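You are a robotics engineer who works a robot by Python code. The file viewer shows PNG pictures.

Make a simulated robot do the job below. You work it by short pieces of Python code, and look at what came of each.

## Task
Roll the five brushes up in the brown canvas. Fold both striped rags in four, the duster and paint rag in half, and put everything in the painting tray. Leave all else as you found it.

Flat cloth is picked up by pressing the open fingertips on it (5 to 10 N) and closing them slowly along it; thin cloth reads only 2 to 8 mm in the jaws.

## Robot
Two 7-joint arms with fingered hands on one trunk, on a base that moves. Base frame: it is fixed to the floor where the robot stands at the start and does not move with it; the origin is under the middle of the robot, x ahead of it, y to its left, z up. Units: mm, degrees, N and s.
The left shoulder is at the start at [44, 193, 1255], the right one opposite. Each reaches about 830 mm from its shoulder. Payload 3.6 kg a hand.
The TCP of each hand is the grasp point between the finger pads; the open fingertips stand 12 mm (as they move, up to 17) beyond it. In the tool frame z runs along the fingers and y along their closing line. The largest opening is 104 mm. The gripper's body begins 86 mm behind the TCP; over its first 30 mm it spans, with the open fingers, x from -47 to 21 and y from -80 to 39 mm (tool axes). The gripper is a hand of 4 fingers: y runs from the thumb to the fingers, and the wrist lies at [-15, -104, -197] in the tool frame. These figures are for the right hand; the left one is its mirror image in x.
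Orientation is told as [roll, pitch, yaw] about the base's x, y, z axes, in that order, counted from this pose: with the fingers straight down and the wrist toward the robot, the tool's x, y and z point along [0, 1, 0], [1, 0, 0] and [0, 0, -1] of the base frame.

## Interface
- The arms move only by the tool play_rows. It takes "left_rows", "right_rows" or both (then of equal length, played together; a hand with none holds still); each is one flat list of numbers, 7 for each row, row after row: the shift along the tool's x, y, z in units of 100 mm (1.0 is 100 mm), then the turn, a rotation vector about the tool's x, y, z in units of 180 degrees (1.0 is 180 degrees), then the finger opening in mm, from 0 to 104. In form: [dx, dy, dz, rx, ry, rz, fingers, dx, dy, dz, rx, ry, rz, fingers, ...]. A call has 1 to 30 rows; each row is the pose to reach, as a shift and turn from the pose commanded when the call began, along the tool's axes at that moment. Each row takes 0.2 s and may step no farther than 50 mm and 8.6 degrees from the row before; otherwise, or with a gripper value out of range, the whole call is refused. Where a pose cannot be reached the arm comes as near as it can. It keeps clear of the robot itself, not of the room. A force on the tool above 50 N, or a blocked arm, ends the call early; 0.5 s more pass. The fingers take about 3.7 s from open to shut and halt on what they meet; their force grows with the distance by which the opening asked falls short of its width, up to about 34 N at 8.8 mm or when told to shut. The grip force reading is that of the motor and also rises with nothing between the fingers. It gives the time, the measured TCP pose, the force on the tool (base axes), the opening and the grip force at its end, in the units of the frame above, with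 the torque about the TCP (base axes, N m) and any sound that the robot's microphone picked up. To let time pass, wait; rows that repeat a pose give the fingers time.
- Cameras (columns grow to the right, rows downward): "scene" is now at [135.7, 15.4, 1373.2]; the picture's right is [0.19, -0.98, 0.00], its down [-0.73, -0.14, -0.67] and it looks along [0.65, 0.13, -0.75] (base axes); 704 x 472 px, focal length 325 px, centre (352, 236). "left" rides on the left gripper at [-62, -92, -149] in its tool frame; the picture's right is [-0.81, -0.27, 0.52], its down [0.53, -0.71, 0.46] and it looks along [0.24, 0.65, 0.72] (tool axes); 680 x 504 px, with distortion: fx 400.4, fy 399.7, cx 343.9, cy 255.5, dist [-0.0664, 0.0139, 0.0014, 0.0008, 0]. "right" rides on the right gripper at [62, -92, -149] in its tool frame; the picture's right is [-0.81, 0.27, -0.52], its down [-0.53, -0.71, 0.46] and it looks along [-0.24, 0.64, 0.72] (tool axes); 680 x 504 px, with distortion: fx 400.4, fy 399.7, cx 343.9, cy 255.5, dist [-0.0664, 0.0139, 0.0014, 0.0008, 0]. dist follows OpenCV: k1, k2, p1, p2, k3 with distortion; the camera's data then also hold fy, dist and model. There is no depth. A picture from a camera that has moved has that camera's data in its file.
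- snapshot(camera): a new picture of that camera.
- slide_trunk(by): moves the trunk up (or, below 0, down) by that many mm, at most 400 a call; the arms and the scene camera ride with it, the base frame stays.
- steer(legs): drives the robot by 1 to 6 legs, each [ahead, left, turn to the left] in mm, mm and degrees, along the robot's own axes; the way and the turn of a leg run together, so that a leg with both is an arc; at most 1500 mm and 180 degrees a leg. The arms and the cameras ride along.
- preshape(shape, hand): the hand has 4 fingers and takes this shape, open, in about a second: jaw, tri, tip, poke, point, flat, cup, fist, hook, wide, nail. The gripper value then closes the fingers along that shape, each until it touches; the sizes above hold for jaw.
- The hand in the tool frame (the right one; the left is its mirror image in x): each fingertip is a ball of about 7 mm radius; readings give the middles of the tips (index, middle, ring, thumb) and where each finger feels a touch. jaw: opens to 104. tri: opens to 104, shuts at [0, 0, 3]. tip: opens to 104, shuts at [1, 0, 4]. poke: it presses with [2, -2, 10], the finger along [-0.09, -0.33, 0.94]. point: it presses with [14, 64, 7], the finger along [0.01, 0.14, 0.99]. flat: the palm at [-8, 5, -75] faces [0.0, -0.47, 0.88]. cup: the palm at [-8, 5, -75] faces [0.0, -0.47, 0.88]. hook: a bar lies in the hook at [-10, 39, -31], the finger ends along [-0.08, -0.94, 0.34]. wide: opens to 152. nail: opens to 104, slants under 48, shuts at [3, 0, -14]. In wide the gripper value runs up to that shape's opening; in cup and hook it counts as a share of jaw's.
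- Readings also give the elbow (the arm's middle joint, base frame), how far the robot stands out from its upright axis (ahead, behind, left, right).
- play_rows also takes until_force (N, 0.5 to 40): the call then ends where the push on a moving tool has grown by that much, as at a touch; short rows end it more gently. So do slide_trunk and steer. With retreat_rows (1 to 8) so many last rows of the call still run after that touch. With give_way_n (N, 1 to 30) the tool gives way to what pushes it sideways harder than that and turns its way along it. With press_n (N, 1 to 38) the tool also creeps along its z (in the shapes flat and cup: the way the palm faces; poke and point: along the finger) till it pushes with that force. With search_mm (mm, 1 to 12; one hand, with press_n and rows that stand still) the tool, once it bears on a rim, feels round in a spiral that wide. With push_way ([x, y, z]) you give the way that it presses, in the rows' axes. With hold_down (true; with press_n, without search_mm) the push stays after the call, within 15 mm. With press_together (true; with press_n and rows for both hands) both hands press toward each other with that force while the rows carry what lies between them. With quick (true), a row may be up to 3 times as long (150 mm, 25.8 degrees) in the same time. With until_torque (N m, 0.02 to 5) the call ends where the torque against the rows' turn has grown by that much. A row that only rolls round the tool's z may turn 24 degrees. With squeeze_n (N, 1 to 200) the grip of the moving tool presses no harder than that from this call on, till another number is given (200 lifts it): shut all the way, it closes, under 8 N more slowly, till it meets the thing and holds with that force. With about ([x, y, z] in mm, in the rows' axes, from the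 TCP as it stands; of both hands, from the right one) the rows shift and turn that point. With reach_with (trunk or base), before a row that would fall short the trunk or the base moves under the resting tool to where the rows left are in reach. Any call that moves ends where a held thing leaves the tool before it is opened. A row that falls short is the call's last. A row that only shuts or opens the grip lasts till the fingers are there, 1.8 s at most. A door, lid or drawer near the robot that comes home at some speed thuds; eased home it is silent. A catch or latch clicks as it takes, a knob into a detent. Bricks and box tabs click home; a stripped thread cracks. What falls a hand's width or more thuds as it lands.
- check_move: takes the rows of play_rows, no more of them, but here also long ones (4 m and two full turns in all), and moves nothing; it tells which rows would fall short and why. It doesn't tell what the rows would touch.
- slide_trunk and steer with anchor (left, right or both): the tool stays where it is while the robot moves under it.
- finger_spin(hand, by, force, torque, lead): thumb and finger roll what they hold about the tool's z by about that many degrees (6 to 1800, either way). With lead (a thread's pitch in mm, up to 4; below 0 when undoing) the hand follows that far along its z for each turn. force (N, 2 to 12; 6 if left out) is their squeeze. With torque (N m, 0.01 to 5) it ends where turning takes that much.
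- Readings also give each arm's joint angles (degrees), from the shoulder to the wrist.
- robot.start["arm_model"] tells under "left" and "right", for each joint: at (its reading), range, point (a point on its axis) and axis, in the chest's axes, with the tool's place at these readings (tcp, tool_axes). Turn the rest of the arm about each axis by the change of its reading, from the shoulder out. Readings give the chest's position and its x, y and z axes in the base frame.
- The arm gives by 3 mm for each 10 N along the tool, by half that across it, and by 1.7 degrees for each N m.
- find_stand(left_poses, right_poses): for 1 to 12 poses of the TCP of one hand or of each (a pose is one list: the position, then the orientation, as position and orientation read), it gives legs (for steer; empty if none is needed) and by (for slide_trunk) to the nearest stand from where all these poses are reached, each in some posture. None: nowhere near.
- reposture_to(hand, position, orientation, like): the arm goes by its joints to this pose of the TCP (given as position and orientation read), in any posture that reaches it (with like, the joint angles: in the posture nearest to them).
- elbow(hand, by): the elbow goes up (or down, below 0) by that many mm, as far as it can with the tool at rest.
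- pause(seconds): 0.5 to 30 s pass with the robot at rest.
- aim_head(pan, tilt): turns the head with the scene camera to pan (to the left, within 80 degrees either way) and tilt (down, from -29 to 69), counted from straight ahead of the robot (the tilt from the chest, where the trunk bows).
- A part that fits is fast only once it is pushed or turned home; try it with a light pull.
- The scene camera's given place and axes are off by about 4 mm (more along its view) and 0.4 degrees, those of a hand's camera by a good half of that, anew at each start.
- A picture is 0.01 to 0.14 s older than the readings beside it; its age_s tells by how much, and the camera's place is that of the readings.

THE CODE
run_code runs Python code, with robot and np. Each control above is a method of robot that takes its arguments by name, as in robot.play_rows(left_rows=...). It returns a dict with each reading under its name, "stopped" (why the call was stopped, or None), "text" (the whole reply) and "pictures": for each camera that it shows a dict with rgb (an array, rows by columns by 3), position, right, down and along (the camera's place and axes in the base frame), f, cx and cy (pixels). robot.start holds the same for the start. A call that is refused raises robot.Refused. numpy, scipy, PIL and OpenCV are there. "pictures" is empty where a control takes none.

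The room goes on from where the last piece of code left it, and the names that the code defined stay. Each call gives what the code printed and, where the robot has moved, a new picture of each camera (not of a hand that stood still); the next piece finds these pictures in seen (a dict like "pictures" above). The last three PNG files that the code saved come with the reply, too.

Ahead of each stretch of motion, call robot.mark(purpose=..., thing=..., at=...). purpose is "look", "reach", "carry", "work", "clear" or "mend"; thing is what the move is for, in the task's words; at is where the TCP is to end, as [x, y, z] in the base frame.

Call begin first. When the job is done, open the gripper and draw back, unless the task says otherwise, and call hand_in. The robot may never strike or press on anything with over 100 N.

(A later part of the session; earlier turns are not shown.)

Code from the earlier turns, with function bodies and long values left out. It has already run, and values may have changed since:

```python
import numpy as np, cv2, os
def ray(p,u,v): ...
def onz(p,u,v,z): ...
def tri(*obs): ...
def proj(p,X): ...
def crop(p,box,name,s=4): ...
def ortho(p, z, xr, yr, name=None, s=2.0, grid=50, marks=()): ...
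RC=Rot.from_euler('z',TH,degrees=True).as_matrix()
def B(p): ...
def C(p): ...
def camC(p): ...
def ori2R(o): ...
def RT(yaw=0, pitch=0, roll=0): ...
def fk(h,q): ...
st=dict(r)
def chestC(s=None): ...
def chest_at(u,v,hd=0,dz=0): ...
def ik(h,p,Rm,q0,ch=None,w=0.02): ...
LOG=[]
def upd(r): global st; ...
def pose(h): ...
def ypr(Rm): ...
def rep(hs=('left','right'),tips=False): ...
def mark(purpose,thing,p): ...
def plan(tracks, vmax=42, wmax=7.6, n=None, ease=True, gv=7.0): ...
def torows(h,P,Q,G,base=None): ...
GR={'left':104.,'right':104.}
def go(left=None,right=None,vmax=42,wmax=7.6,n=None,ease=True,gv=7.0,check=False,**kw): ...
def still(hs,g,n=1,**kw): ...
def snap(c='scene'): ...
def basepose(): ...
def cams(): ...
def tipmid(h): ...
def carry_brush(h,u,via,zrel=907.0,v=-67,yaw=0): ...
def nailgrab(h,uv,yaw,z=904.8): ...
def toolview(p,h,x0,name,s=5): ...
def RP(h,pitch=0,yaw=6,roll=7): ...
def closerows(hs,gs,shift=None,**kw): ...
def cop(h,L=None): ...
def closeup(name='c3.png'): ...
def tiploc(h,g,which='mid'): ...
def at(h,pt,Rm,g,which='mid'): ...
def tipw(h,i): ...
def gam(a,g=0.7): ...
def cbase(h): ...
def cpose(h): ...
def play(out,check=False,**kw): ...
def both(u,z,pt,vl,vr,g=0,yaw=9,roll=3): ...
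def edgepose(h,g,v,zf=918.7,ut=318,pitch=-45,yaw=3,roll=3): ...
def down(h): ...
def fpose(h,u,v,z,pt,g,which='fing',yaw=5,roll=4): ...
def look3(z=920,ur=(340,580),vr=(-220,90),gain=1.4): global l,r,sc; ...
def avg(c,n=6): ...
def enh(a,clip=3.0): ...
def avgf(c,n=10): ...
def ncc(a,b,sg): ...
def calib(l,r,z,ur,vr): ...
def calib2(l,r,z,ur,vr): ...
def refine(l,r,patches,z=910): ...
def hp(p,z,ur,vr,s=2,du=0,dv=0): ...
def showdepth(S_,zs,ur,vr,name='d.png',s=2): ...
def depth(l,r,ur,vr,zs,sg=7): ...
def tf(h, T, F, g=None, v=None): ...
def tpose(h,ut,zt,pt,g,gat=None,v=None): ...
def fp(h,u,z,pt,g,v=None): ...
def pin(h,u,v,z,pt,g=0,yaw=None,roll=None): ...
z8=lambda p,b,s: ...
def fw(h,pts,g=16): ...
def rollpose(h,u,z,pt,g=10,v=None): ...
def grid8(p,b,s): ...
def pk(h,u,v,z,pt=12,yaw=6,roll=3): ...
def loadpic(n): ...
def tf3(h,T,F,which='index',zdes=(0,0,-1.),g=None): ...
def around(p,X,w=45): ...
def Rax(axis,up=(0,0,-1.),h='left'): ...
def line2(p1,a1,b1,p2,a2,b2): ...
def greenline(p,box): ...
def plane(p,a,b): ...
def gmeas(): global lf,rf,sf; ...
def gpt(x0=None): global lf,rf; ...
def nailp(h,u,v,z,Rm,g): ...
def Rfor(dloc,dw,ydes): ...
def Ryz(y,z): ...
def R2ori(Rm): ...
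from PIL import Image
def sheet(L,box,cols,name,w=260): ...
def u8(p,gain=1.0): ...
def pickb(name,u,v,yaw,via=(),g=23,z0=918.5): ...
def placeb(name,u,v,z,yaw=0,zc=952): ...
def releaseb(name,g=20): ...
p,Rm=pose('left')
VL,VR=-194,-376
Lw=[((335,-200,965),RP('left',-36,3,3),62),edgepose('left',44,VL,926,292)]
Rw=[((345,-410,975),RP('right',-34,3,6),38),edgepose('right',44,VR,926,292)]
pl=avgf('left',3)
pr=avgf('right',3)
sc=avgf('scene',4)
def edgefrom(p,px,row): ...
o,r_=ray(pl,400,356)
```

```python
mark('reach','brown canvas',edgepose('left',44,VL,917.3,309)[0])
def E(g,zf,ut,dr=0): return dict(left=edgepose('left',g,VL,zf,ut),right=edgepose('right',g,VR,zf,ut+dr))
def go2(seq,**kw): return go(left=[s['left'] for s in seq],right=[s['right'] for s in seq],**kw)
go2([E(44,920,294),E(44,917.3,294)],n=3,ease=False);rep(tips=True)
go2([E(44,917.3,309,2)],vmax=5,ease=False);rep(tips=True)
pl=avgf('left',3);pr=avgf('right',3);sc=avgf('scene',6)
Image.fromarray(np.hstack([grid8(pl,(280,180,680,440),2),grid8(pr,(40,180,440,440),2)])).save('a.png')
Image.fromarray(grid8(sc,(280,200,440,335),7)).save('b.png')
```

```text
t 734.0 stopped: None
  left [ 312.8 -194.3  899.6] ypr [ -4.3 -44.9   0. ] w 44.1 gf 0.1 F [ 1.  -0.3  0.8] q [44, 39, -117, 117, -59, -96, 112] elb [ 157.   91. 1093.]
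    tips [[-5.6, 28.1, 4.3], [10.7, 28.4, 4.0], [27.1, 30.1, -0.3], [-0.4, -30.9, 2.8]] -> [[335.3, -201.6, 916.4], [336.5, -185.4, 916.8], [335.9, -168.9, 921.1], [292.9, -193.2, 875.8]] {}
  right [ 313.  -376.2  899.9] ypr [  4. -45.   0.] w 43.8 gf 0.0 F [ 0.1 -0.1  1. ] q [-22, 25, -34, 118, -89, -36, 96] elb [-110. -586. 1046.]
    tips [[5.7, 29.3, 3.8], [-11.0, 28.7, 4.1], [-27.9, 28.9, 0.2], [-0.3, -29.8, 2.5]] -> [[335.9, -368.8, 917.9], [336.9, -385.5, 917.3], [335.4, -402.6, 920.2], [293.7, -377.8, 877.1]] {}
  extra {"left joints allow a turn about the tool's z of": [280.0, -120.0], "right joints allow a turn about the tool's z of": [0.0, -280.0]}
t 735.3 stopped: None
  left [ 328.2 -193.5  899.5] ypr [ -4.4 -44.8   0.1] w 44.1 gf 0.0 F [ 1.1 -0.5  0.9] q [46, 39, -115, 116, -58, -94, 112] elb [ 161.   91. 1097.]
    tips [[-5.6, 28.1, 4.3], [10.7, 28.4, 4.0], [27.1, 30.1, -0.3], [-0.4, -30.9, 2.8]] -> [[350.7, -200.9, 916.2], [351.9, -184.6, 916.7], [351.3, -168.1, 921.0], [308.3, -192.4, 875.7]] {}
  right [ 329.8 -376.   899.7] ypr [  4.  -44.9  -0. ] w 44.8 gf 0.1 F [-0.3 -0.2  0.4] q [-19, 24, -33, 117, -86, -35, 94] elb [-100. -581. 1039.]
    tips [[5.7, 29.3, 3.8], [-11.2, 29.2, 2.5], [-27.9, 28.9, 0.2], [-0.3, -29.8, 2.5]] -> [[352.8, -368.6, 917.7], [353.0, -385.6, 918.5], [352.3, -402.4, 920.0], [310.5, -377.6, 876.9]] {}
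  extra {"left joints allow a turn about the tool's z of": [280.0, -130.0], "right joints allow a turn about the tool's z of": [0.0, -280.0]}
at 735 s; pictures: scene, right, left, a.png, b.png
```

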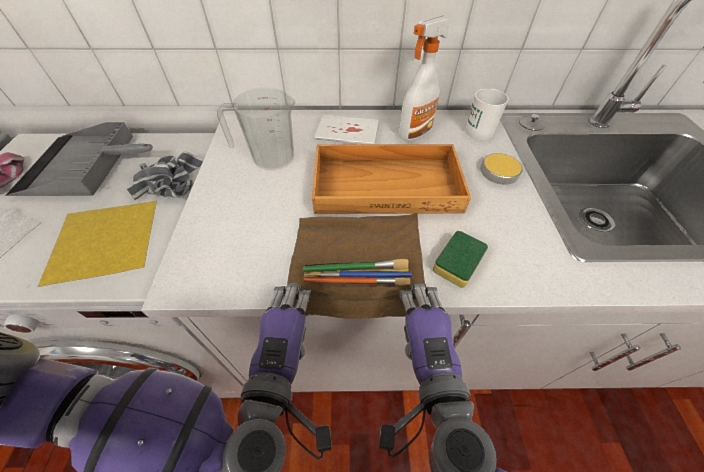

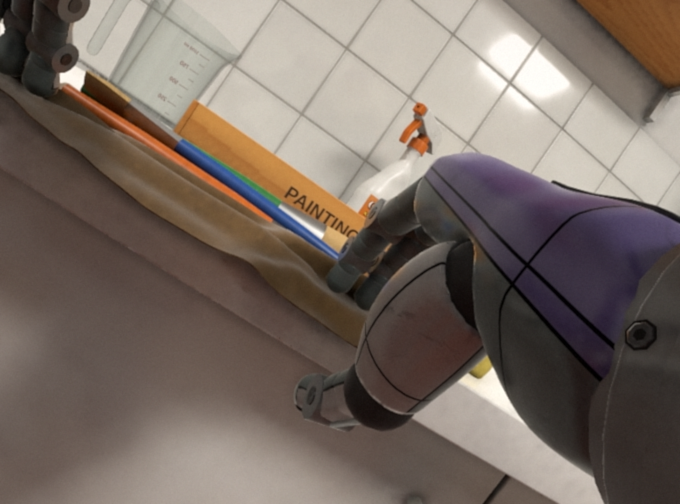

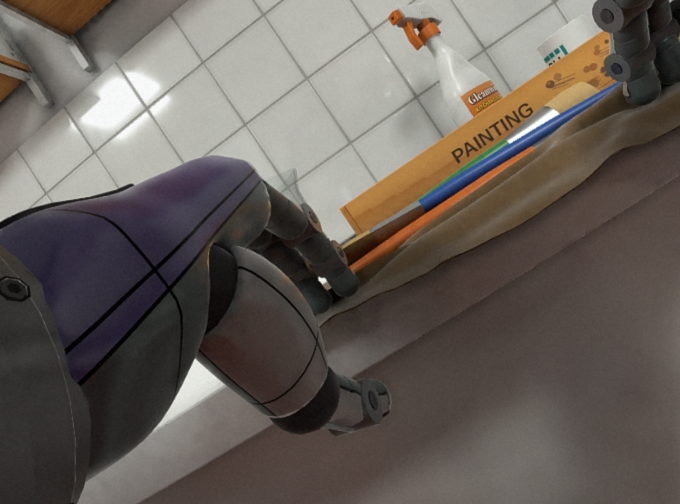

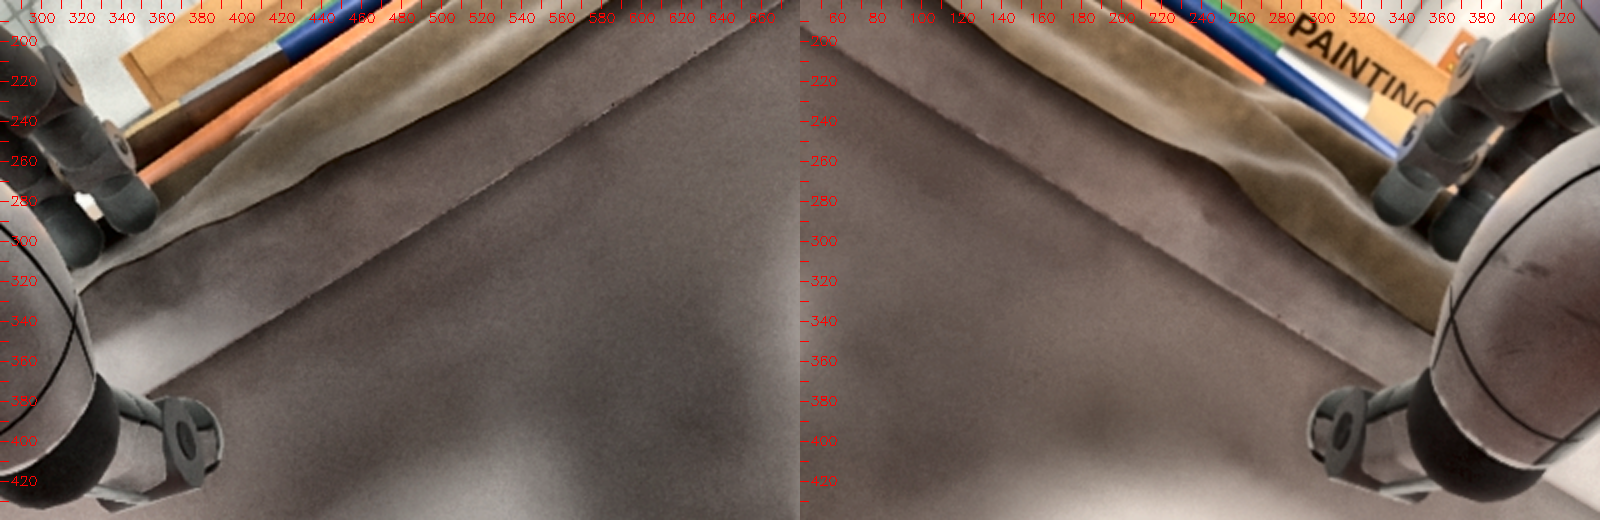

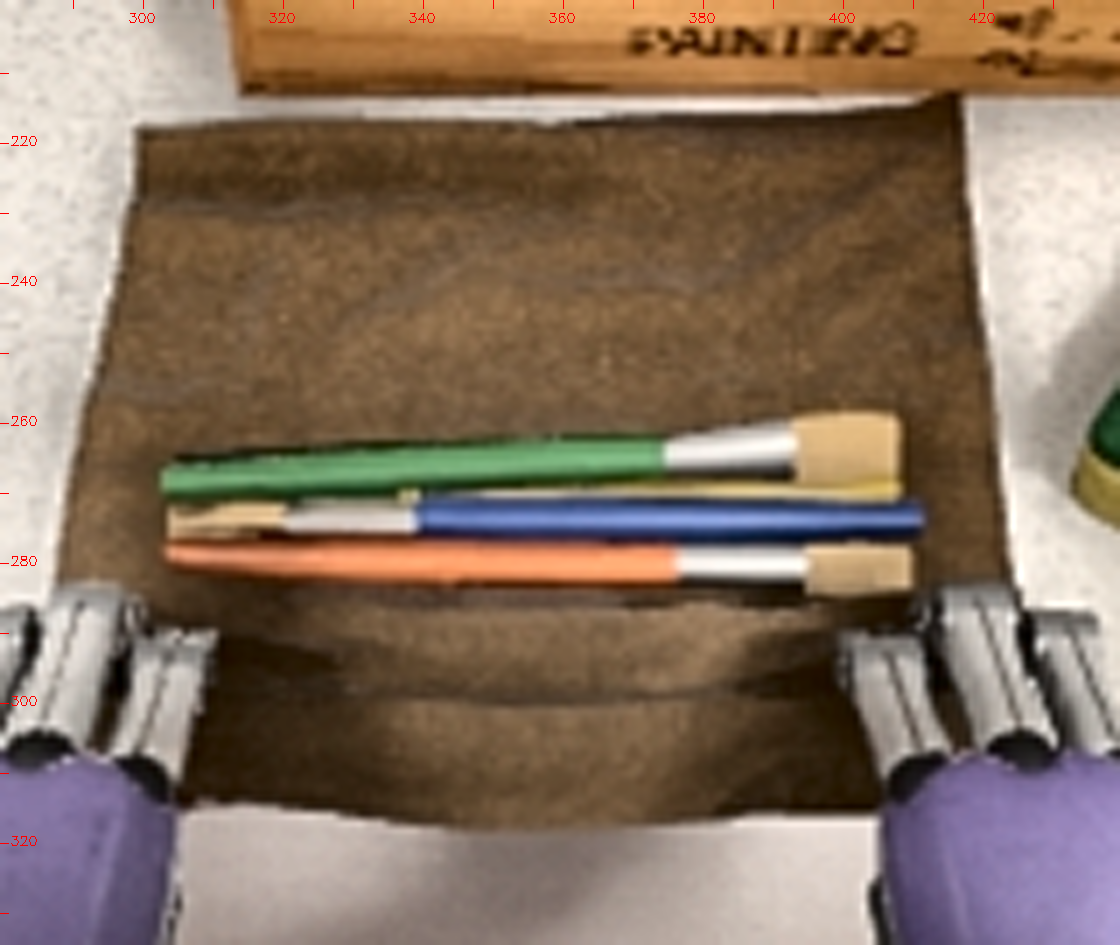

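```python
mark('reach','brown canvas',edgepose('left',0,VL,922,307)[0])
go2([E(34,917.5,317.5,0.5),E(17,918.5,317.5),E(13,923,313)],gv=4.5,vmax=8,ease=False);rep(tips=True)
pl=avgf('left',3);pr=avgf('right',3)
Image.fromarray(np.hstack([grid8(pl,(280,180,680,440),2),grid8(pr,(40,180,440,440),2)])).save('a.png')
```

```text
t 737.4 stopped: None
  left [ 320.5 -193.9  915.7] ypr [ -4.4 -44.8   0.1] w 17.1 gf 5.1 F [ 1.3 -0.4  0. ] q [46, 40, -116, 120, -58, -96, 110] elb [ 163.   95. 1101.]
    tips [[-5.9, 14.2, 3.1], [10.9, 13.3, 3.2], [27.4, 11.7, 1.3], [-1.4, -11.9, 1.8]] -> [[332.3, -200.7, 923.5], [333.0, -183.9, 922.8], [331.8, -167.3, 923.1], [313.3, -194.8, 906.0]] {}
  right [ 321.3 -376.3  915.8] ypr [  4.5 -44.9   0. ] w 11.9 gf 9.4 F [0.3 0.1 0. ] q [-22, 25, -32, 121, -83, -35, 90] elb [-109. -587. 1045.]
    tips [[5.9, 11.1, 2.4], [-10.9, 9.8, 1.6], [-27.3, 11.4, 0.0], [0.8, 1.6, -3.2]] -> [[330.4, -369.7, 921.9], [330.2, -386.5, 921.6], [331.5, -402.9, 923.8], [320.1, -375.6, 919.2]] {}
  extra {"left joints allow a turn about the tool's z of": [280.0, -110.0], "right joints allow a turn about the tool's z of": [0.0, -280.0]}
at 738 s; pictures: scene, right, left, a.png
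```

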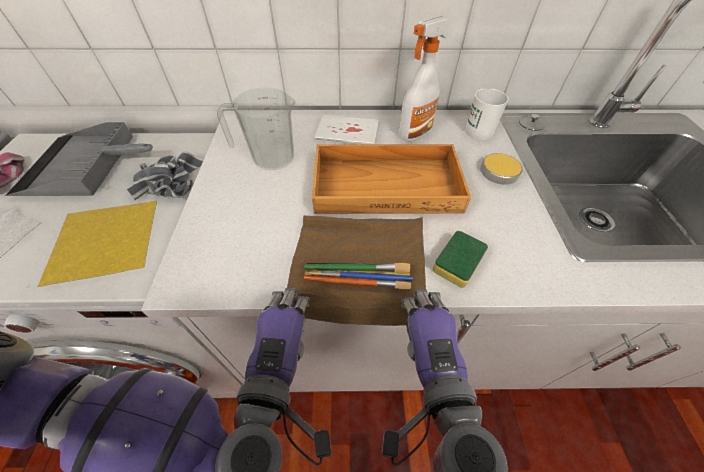

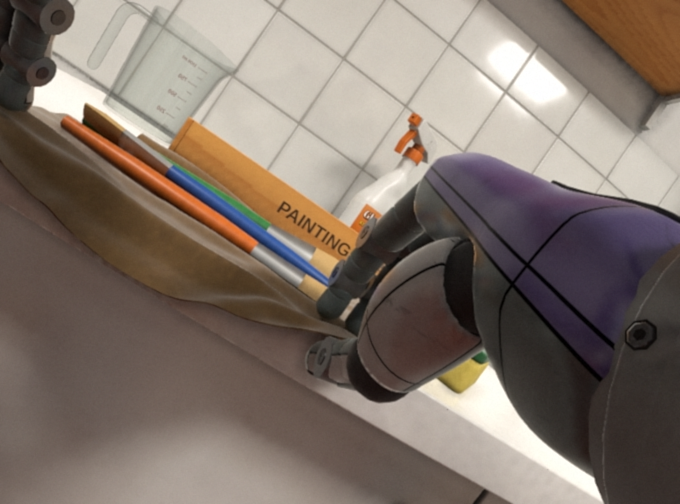

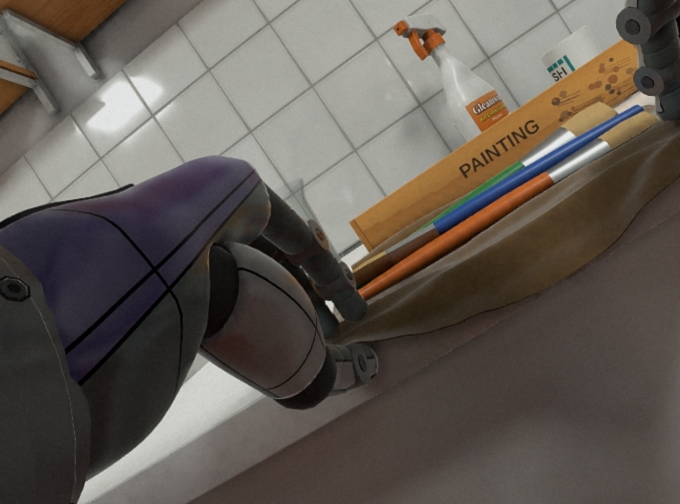

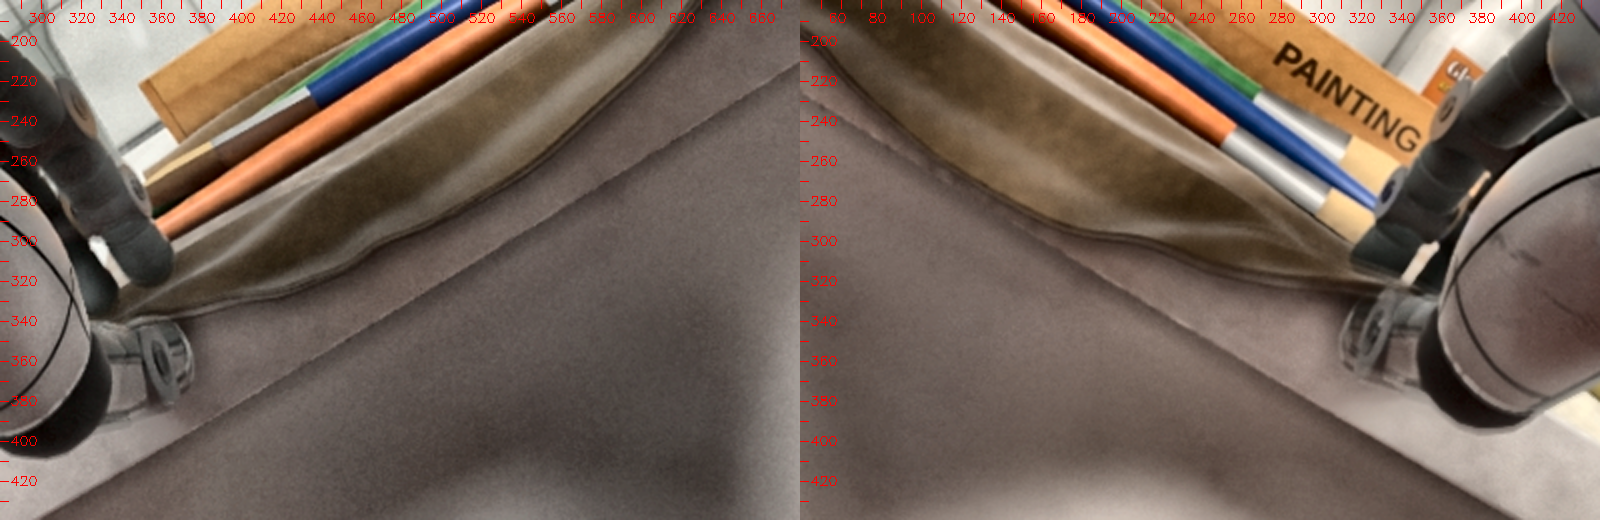

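```python
go2([E(0,923,313)],n=3,ease=False,squeeze_n=20);still(['left','right'],0,3);rep(tips=True)
pl=avgf('left',3);pr=avgf('right',3);sc=avgf('scene',6)
Image.fromarray(np.hstack([grid8(pl,(280,180,680,440),2),grid8(pr,(40,180,440,440),2)])).save('a.png')
_=ortho(u8(sc,1.2),920,(280,560),(-460,-120),'o.png',s=3,grid=20)
```

```text
t 740.7 stopped: None
  left [ 316.8 -193.8  921.2] ypr [ -3.8 -45.1  -0.3] w 0.0 gf 19.8 F [ 1.3 -0.4  0.2] q [46, 40, -116, 121, -59, -97, 109] elb [ 161.   97. 1101.]
    tips [[-7.0, 3.7, 3.2], [10.9, 2.3, 3.8], [26.5, 0.3, -0.4], [-0.5, -4.6, 4.0]] -> [[321.2, -201.1, 921.6], [321.8, -183.2, 920.1], [318.6, -167.3, 921.6], [316.3, -194.3, 915.1]] {}
  right [ 316.2 -376.4  920.9] ypr [  4.5 -44.9   0. ] w 0.0 gf 19.9 F [-0.1  0.   0.2] q [-23, 25, -32, 122, -83, -35, 90] elb [-113. -588. 1048.]
    tips [[6.6, 6.1, 5.4], [-10.5, 0.3, 5.2], [-28.3, -0.2, -0.4], [-0.1, -4.1, 4.5]] -> [[323.8, -369.1, 921.4], [320.9, -386.5, 917.4], [318.0, -404.6, 921.0], [316.5, -376.4, 914.8]] {}
  extra {'left_mean force': [1.39, -0.04, 0.13], 'right_mean force': [-0.02, -0.01, 0.23], "left joints allow a turn about the tool's z of": [280.0, -100.0], "right joints allow a turn about the tool's z of": [0.0, -280.0]}
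at 743 s; pictures: scene, right, left, a.png, o.png
```

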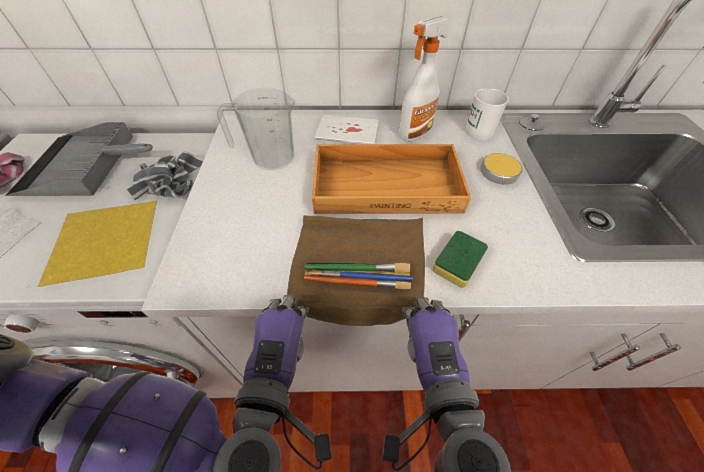

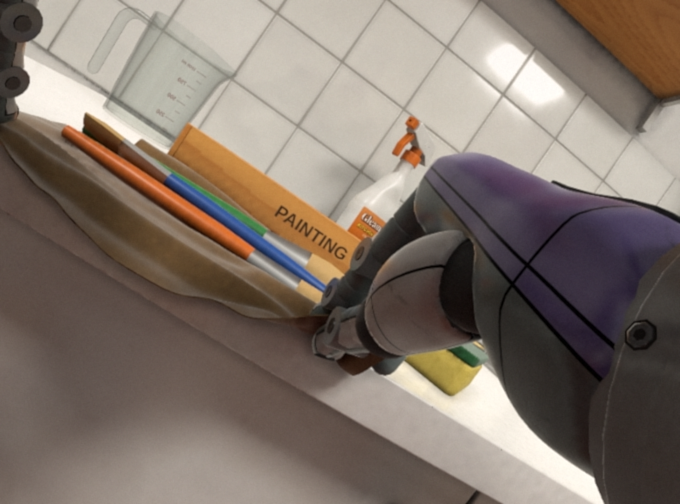

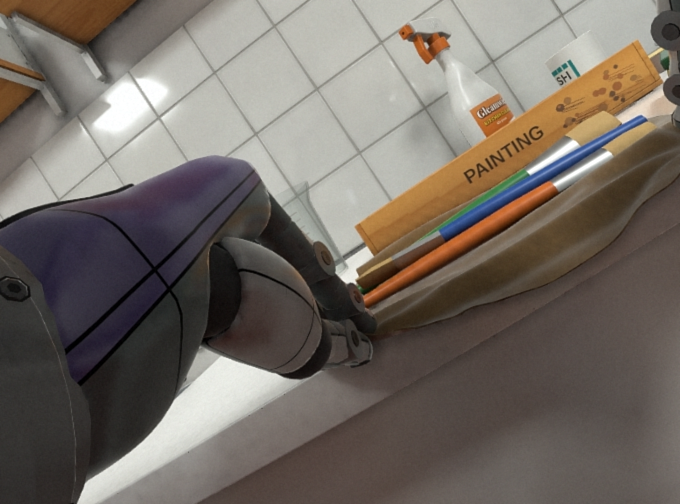

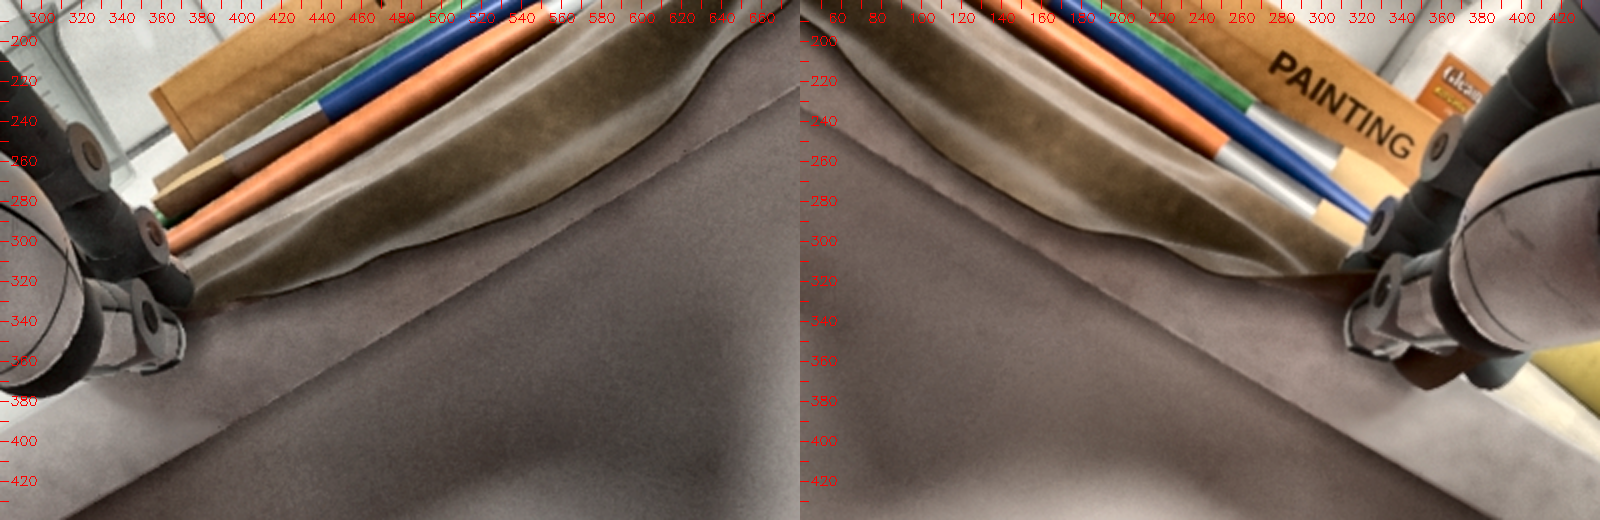

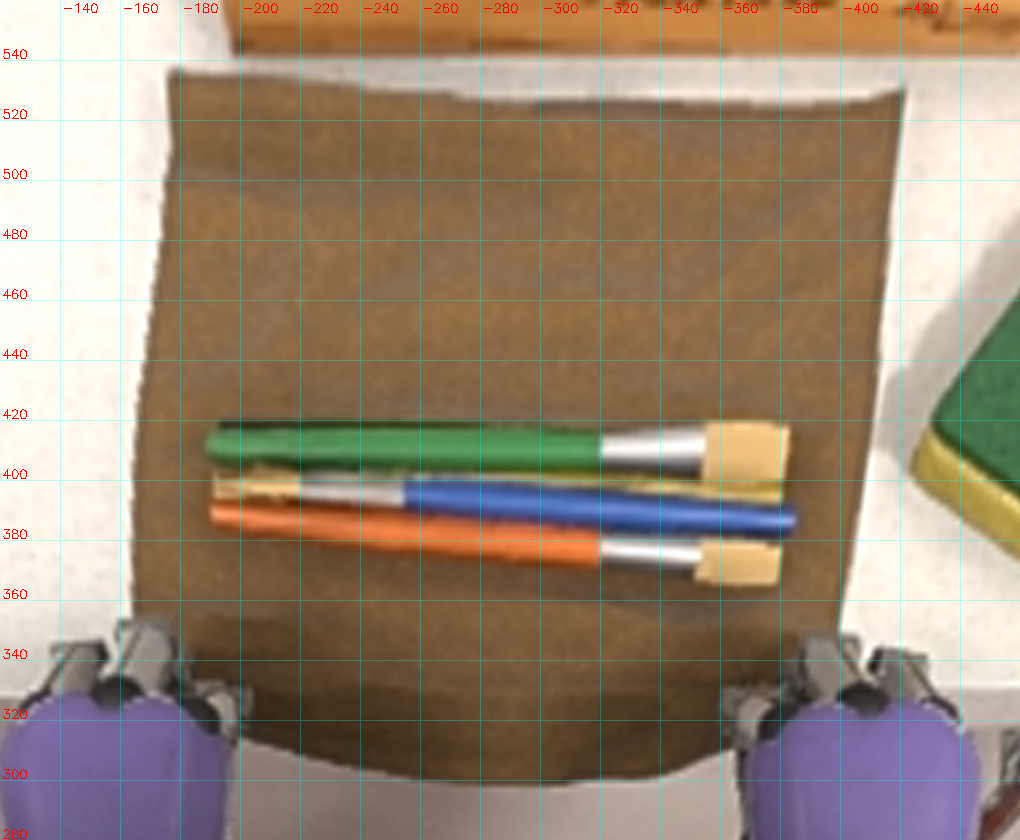

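```python
YR=[3,3]
Lw=[pin('left',329,-193,945,-38),pin('left',350,-193,966,-20),pin('left',380,-194,971,4),pin('left',400,-195,961,26),pin('left',409,-196,953,38)]
Rw=[pin('right',326,-377,942,-38),pin('right',343,-379,957,-20),pin('right',367,-381,961,4),pin('right',385,-382,955,26),pin('right',393,-383,951,38)]
r=go(left=Lw,right=Rw,vmax=14,wmax=6,check=True)
if 'every row' in r['text']:
    mark('work','brown canvas',(401,-289,954))
    go(left=Lw,right=Rw,vmax=14,wmax=6);rep(tips=True)
    pl=avgf('left',3);pr=avgf('right',3);sc=avgf('scene',6)
    Image.fromarray(grid8(sc,(270,200,450,335),6)).save('b.png')
```

```text
17 rows; every row is in reach
left fingertips at the last pose, as now bent (base frame): [[453.0, -69.0, 950.0], [447.0, -52.0, 950.0], [443.0, -36.0, 953.0], [445.0, -64.0, 955.0]]
right fingertips at the last pose, as now bent (base frame): [[491.0, -238.0, 947.0], [494.0, -256.0, 948.0], [501.0, -272.0, 951.0], [487.0, -248.0, 953.0]]
t 749.7 stopped: None
  left [ 410.7 -196.7  955.6] ypr [-3.9 38.  -5.5] w 0.0 gf 19.6 F [ 0.2 -0.7  0.3] q [78, 33, -85, 90, 76, -80, 57] elb [ 274.   60. 1214.]
    tips [[-7.0, 3.7, 3.2], [10.9, 2.3, 3.8], [26.5, 0.3, -0.4], [-0.7, -5.2, 3.8]] -> [[411.6, -204.0, 951.3], [410.3, -186.2, 950.4], [411.5, -170.3, 953.7], [404.3, -197.3, 955.9]] {}
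  right [ 394.1 -383.3  953.7] ypr [ 3.8 37.9  5.4] w 0.0 gf 20.1 F [0.1 0.9 0.2] q [42, 18, -30, 96, 38, -113, 36] elb [ 200. -553. 1073.]
    tips [[7.0, 4.5, 5.1], [-11.1, 3.4, 6.0], [-28.3, -0.2, -0.4], [-0.7, -2.8, 4.2]] -> [[394.5, -375.8, 947.4], [393.2, -393.8, 946.1], [394.5, -411.5, 952.0], [389.3, -383.9, 952.1]] {}
  extra {"left joints allow a turn about the tool's z of": [100.0, -100.0], "right joints allow a turn about the tool's z of": [110.0, -110.0]}
at 750 s; pictures: scene, right, left, b.png
```

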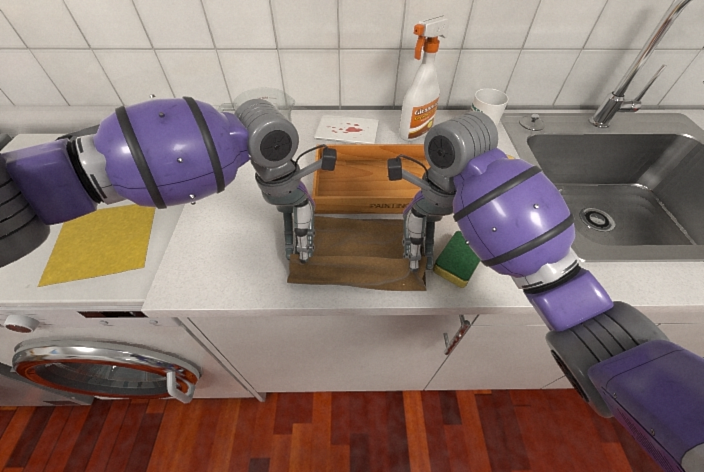

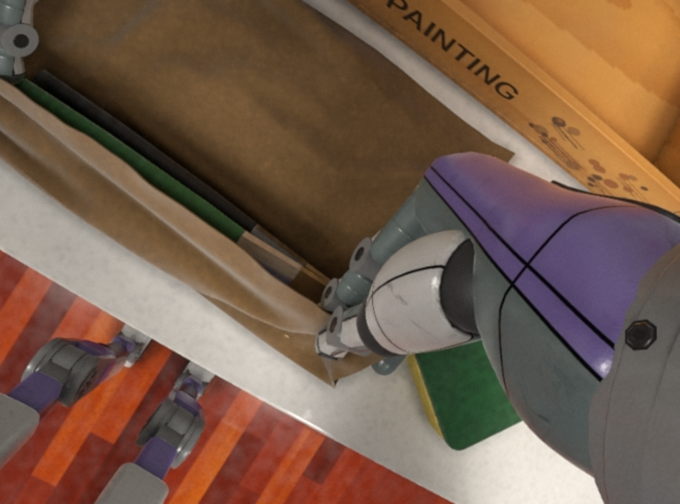

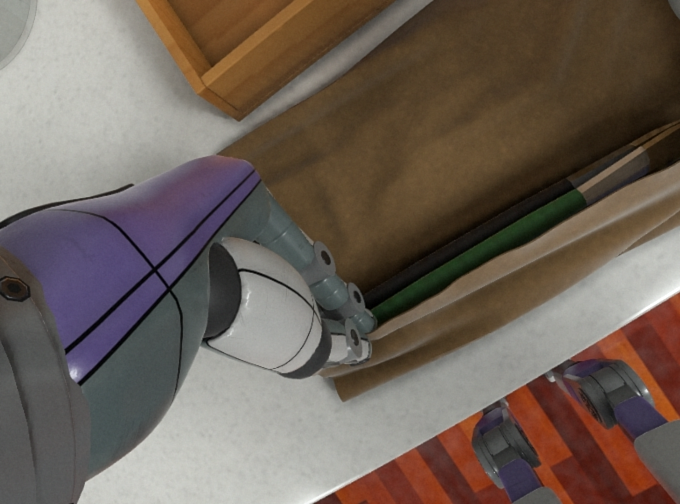

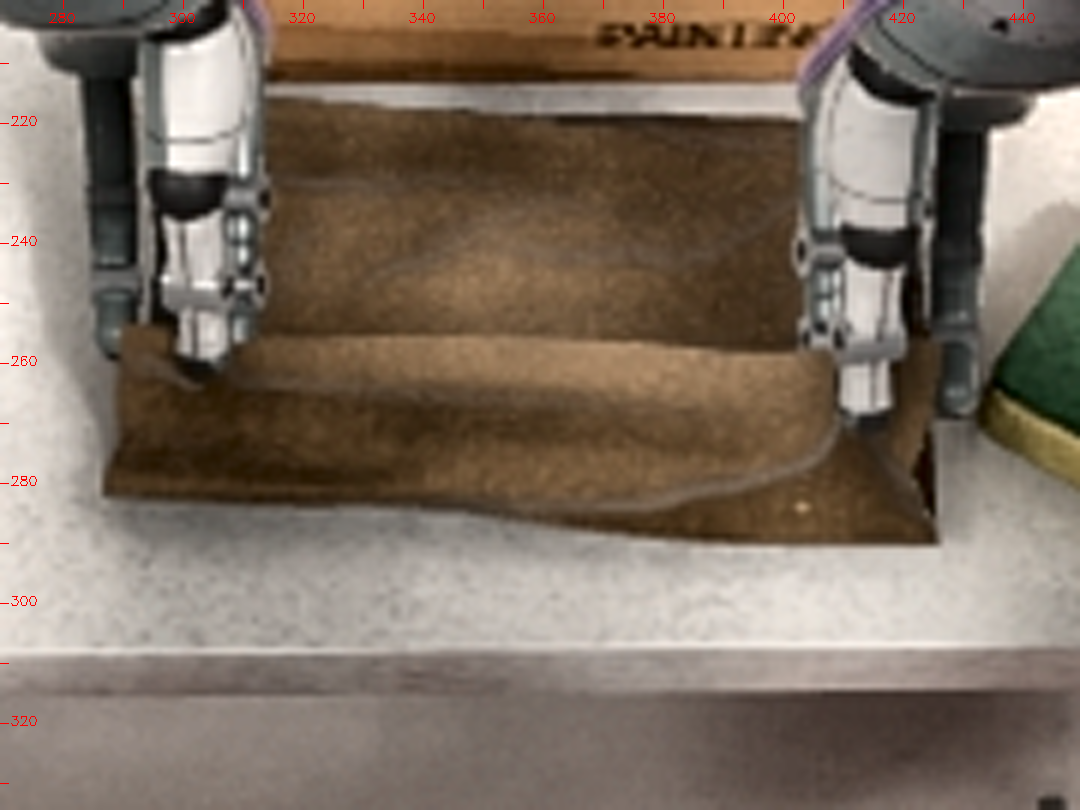

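```python
pl=avgf('left',8);pr=avgf('right',8)
ims=[]
for z in (920,935,960):
    a=ortho(u8(pl,1.8),z,(345,465),(-430,-150),'o.png',s=2.8,grid=20);b=ortho(u8(pr,1.6),z,(345,465),(-430,-150),'o.png',s=2.8,grid=20)
    ims.append(np.hstack([a,b]))
Image.fromarray(np.vstack(ims)).save('o.png')
print(pl['position'],pr['position'])
```

```text
[ 428.06607344 -245.36127805 1133.3       ] [ 412.67217309 -334.71069233 1132.3       ]
at 750 s; pictures: o.png
```

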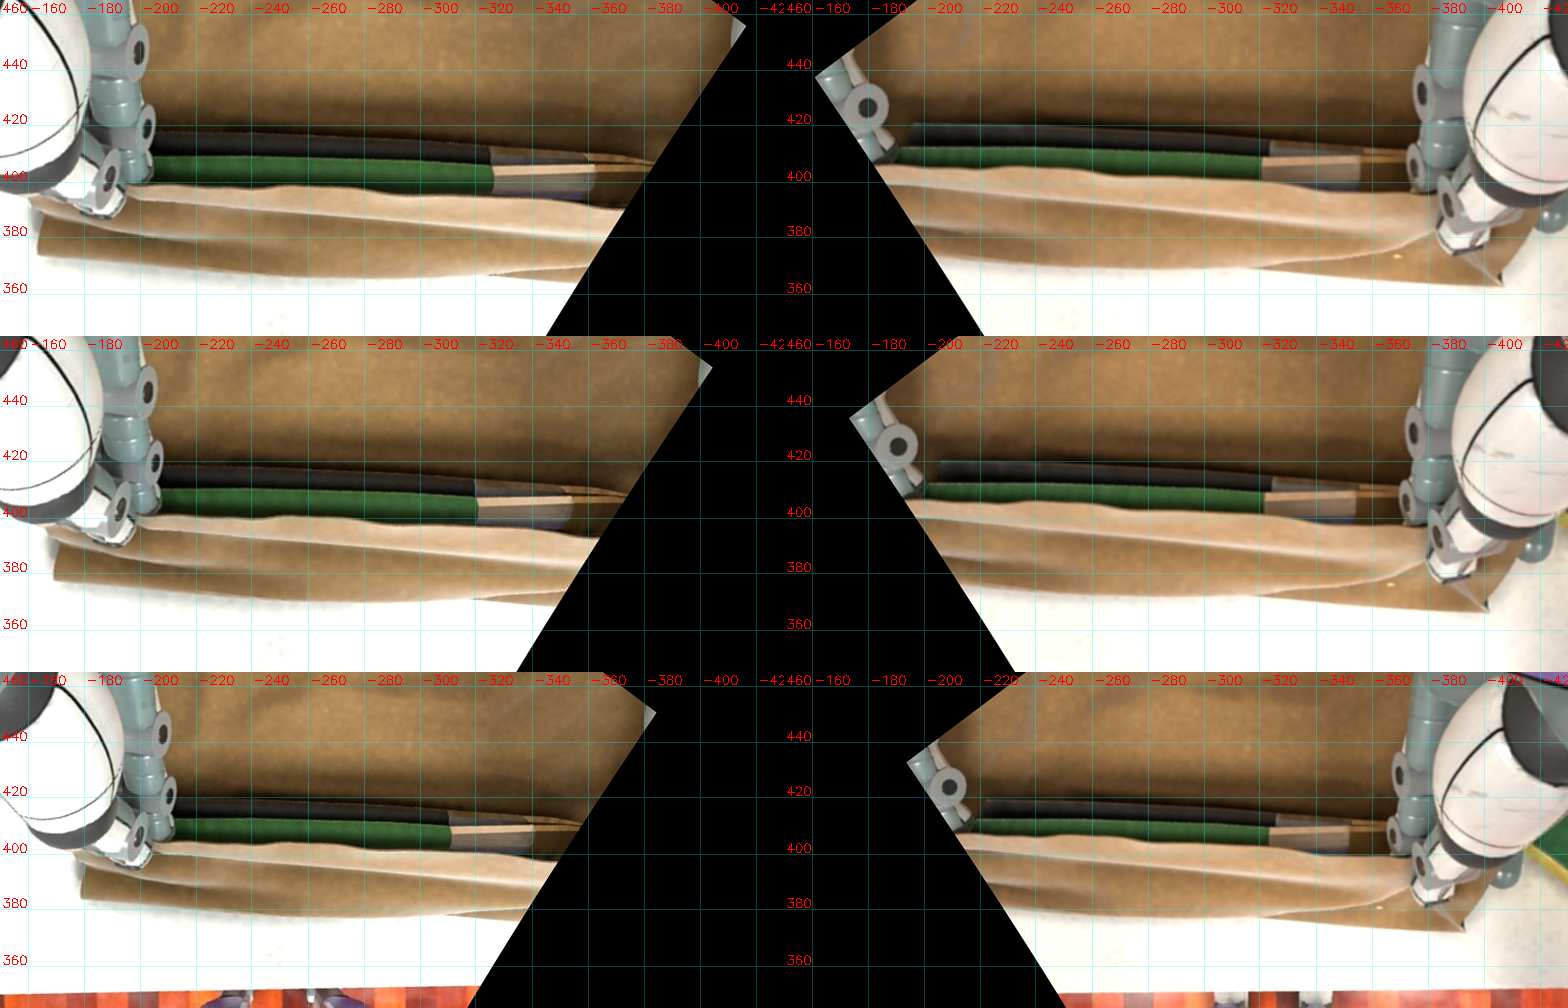

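```python
mark('work','brown canvas',(430,-289,958))
go(left=[pin('left',416,-196,950,44)],right=[pin('right',401,-383,952,44)],n=2,ease=False)
mark('clear','brown canvas',(462,-289,985))
go(left=[pin('left',420,-196,953,44,16),pin('left',436,-196,957,42,22),pin('left',458,-196,985,22,40)],
   right=[pin('right',405,-383,957,44,16),pin('right',424,-383,961,42,22),pin('right',452,-383,985,22,40)],vmax=12,gv=8)
rep(tips=True)
pl=avgf('left',6);pr=avgf('right',6);sc=avgf('scene',6)
Image.fromarray(grid8(sc,(270,200,450,335),6)).save('b.png')
a=ortho(u8(pl,1.6),925,(335,555),(-440,-140),'o.png',s=2.6,grid=20);b=ortho(u8(pr,1.4),925,(335,555),(-440,-140),'o.png',s=2.6,grid=20)
Image.fromarray(np.hstack([a,b])).save('o.png')
```

```text
t 752.9 stopped: None
  left [ 459.2 -195.2  988.3] ypr [-3.3 22.1 -4.3] w 37.4 gf 0.0 F [ 0.1 -0.3  0.3] q [81, 35, -85, 96, 65, -76, 61] elb [ 273.   72. 1232.]
    tips [[-5.3, 27.1, 4.3], [11.0, 26.7, 3.7], [27.5, 26.9, 0.8], [1.4, -28.0, 2.6]] -> [[482.5, -202.2, 974.5], [482.8, -185.9, 974.1], [484.6, -169.3, 975.5], [432.3, -192.5, 996.3]] {}
  right [ 453.5 -384.3  988.2] ypr [ 2.8 22.   4. ] w 39.2 gf 0.1 F [-0.1 -0.1  0.4] q [53, 29, -45, 99, 44, -98, 44] elb [ 227. -600. 1123.]
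    tips [[7.0, 27.3, 5.0], [-10.9, 27.1, 4.4], [-27.9, 27.0, -0.6], [0.3, -28.2, 2.9]] -> [[476.8, -375.8, 973.8], [477.2, -393.7, 973.3], [479.4, -410.9, 976.8], [426.3, -385.1, 996.1]] {}
  extra {"left joints allow a turn about the tool's z of": [110.0, -110.0], "right joints allow a turn about the tool's z of": [120.0, -120.0]}
at 753 s; pictures: scene, right, left, b.png, o.png
```

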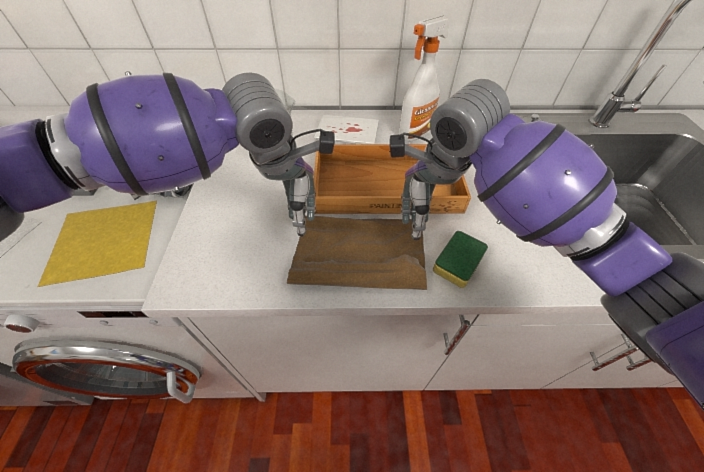

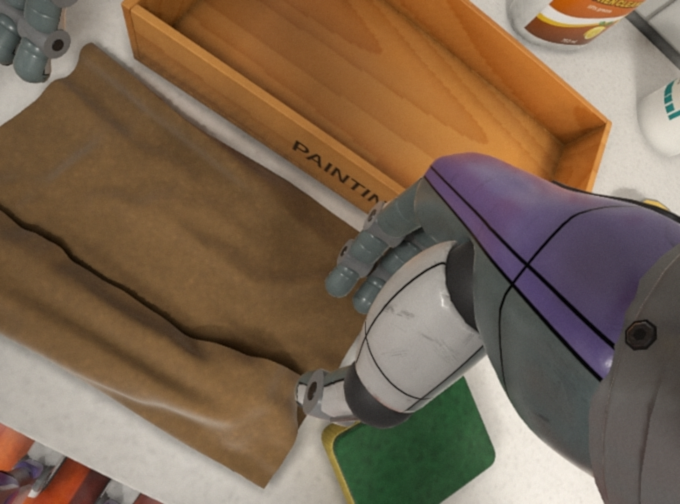

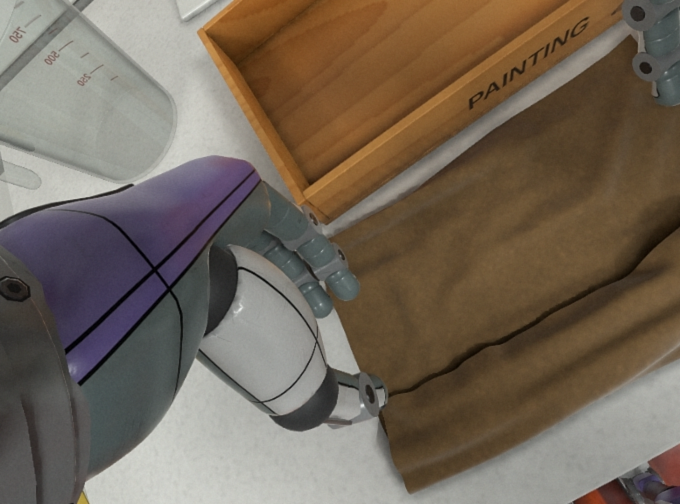

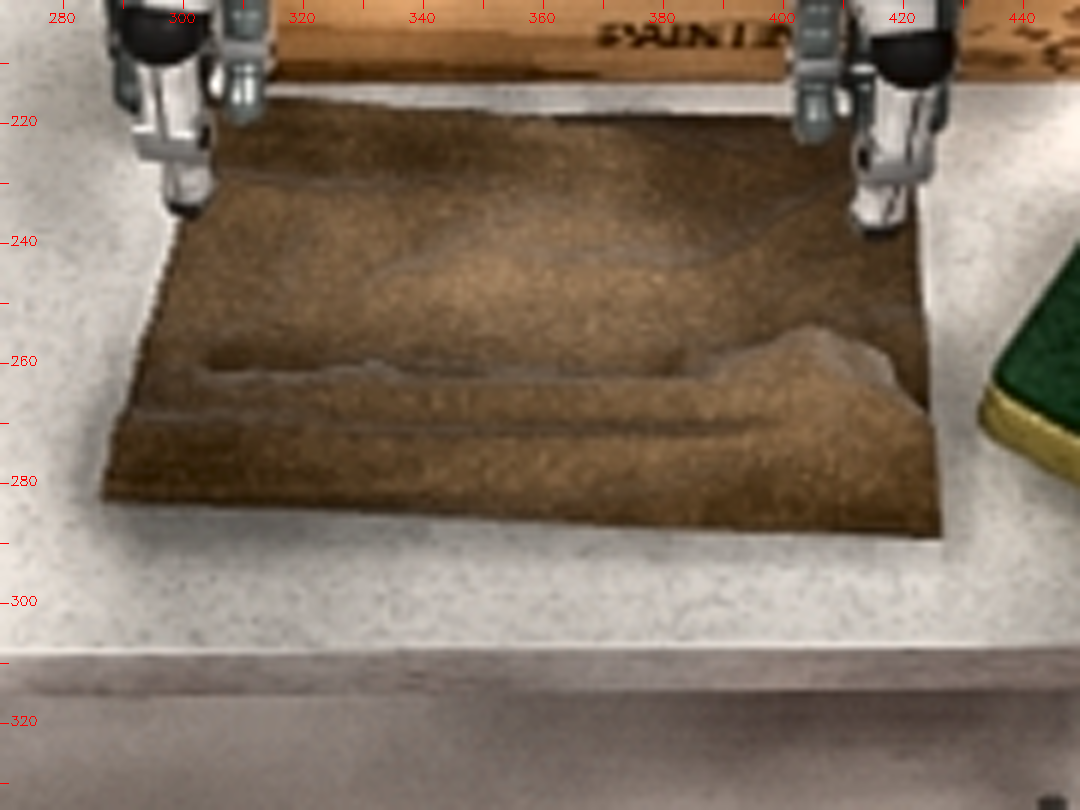

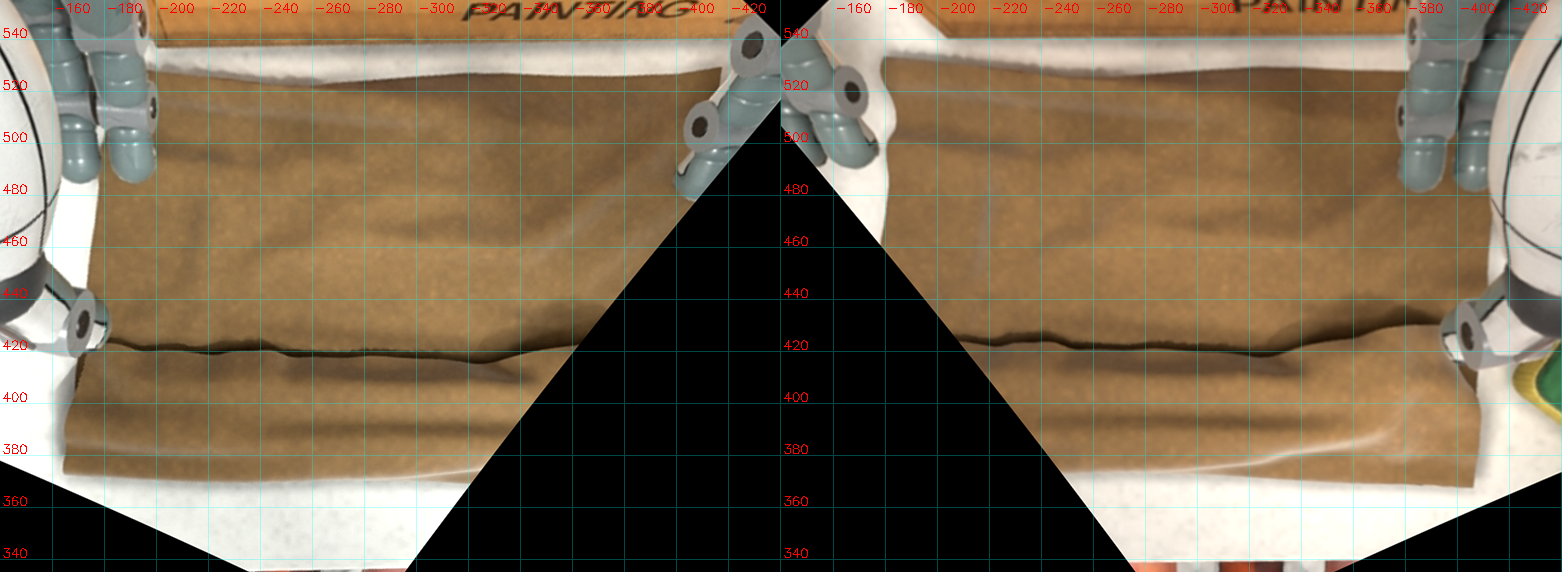

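```python
def tl(e,h):
    Rm=RC.T@ori2R(e[h+'_orientation']);p=C(e[h+'_position']);T=[p+Rm@np.array(t) for t in e[h+'_fingertips']]
    return 'v%5.0f T(%5.1f,%5.1f) F(%5.1f,%5.1f) p%4.0f w%4.1f gf%4.1f Fz%4.1f'%(p[1],T[3][0],T[3][2],(T[0][0]+T[1][0])/2,(T[0][2]+T[1][2])/2,ypr(Rm)[1],e[h+'_gripper_width'],e[h+'_grip_force'],e[h+'_force'][2])
import json
for n in (361,366,396,401,423,431,436):
    j=json.load(open('pics/%03d_scene.json'%n));print(n,{k:v for k,v in j.items() if k in('clock','time','t','age_s')})
for i,e in enumerate(LOG):
    if 215<e['clock']<275 and 'right_fingertips' in e: print(i,e['clock'],tl(e,'right'))
```

```text
361 {'age_s': 0.041}
366 {'age_s': 0.019}
396 {'age_s': 0.051}
401 {'age_s': 0.041}
423 {'age_s': 0.027}
431 {'age_s': 0.029}
436 {'age_s': 0.05}
101 215.2 v -130 T(395.0,925.1) F(420.8,928.4) p -11 w16.8 gf 5.2 Fz 2.4
102 217.7 v -129 T(389.8,935.9) F(456.1,922.2) p  10 w51.4 gf 0.1 Fz 0.1
103 219.6 v -130 T(387.4,922.8) F(437.2,926.6) p  -4 w38.1 gf 0.0 Fz 7.1
104 221.2 v -131 T(394.0,922.9) F(430.1,923.7) p  -4 w26.6 gf 3.7 Fz 1.0
105 222.3 v -131 T(396.8,923.8) F(428.0,924.9) p  -4 w21.3 gf 4.1 Fz 3.3
106 225.4 v -140 T(467.5,948.3) F(524.6,940.3) p   7 w41.6 gf 0.0 Fz 0.3
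107 228.7 v -140 T(479.7,920.7) F(530.3,920.9) p  -1 w36.8 gf 0.2 Fz 0.2
108 230.2 v -140 T(481.2,920.2) F(511.7,919.0) p  -2 w18.9 gf 4.5 Fz 3.0
109 231.7 v -140 T(476.5,918.6) F(526.2,919.2) p  -1 w34.6 gf 0.1 Fz 3.1
110 234.3 v -140 T(492.0,923.8) F(495.1,918.9) p   0 w 4.5 gf20.2 Fz 3.2
111 235.3 v -140 T(491.6,924.4) F(494.9,919.4) p   0 w 1.8 gf20.2 Fz 3.8
112 237.3 v -141 T(472.3,952.6) F(520.8,934.7) p  19 w37.4 gf 0.1 Fz 0.1
113 239.3 v -109 T(449.3,932.8) F(496.2,918.6) p  15 w36.8 gf 7.3 Fz 2.7
114 240.3 v -109 T(453.0,930.5) F(491.3,918.8) p  15 w28.7 gf 1.1 Fz 2.9
115 242.3 v -109 T(472.8,933.3) F(522.7,919.3) p  15 w35.7 gf 0.0 Fz 7.1
116 245.8 v -110 T(450.6,924.5) F(524.7,919.4) p   3 w59.5 gf 0.1 Fz 3.1
117 248.8 v -110 T(453.0,924.3) F(495.5,919.5) p   5 w26.9 gf 0.0 Fz 1.6
118 249.9 v -110 T(460.0,919.4) F(496.7,921.5) p  -5 w23.1 gf 0.1 Fz 6.6
119 251.4 v -111 T(468.0,921.5) F(480.8,920.3) p  -6 w 8.8 gf 6.0 Fz 0.9
120 253.4 v -110 T(467.6,920.7) F(477.9,919.5) p  -6 w 2.8 gf20.2 Fz 3.3
121 255.9 v -110 T(443.1,964.8) F(453.1,962.5) p   0 w 2.1 gf20.0 Fz-0.2
122 258.7 v -109 T(420.9,991.5) F(431.2,989.2) p   0 w 2.1 gf20.2 Fz-0.1
123 270.0 v -110 T(361.3,928.4) F(370.4,931.8) p -35 w 2.1 gf19.9 Fz 0.7
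at 753 s; pictures: none, as the robot has not moved
```

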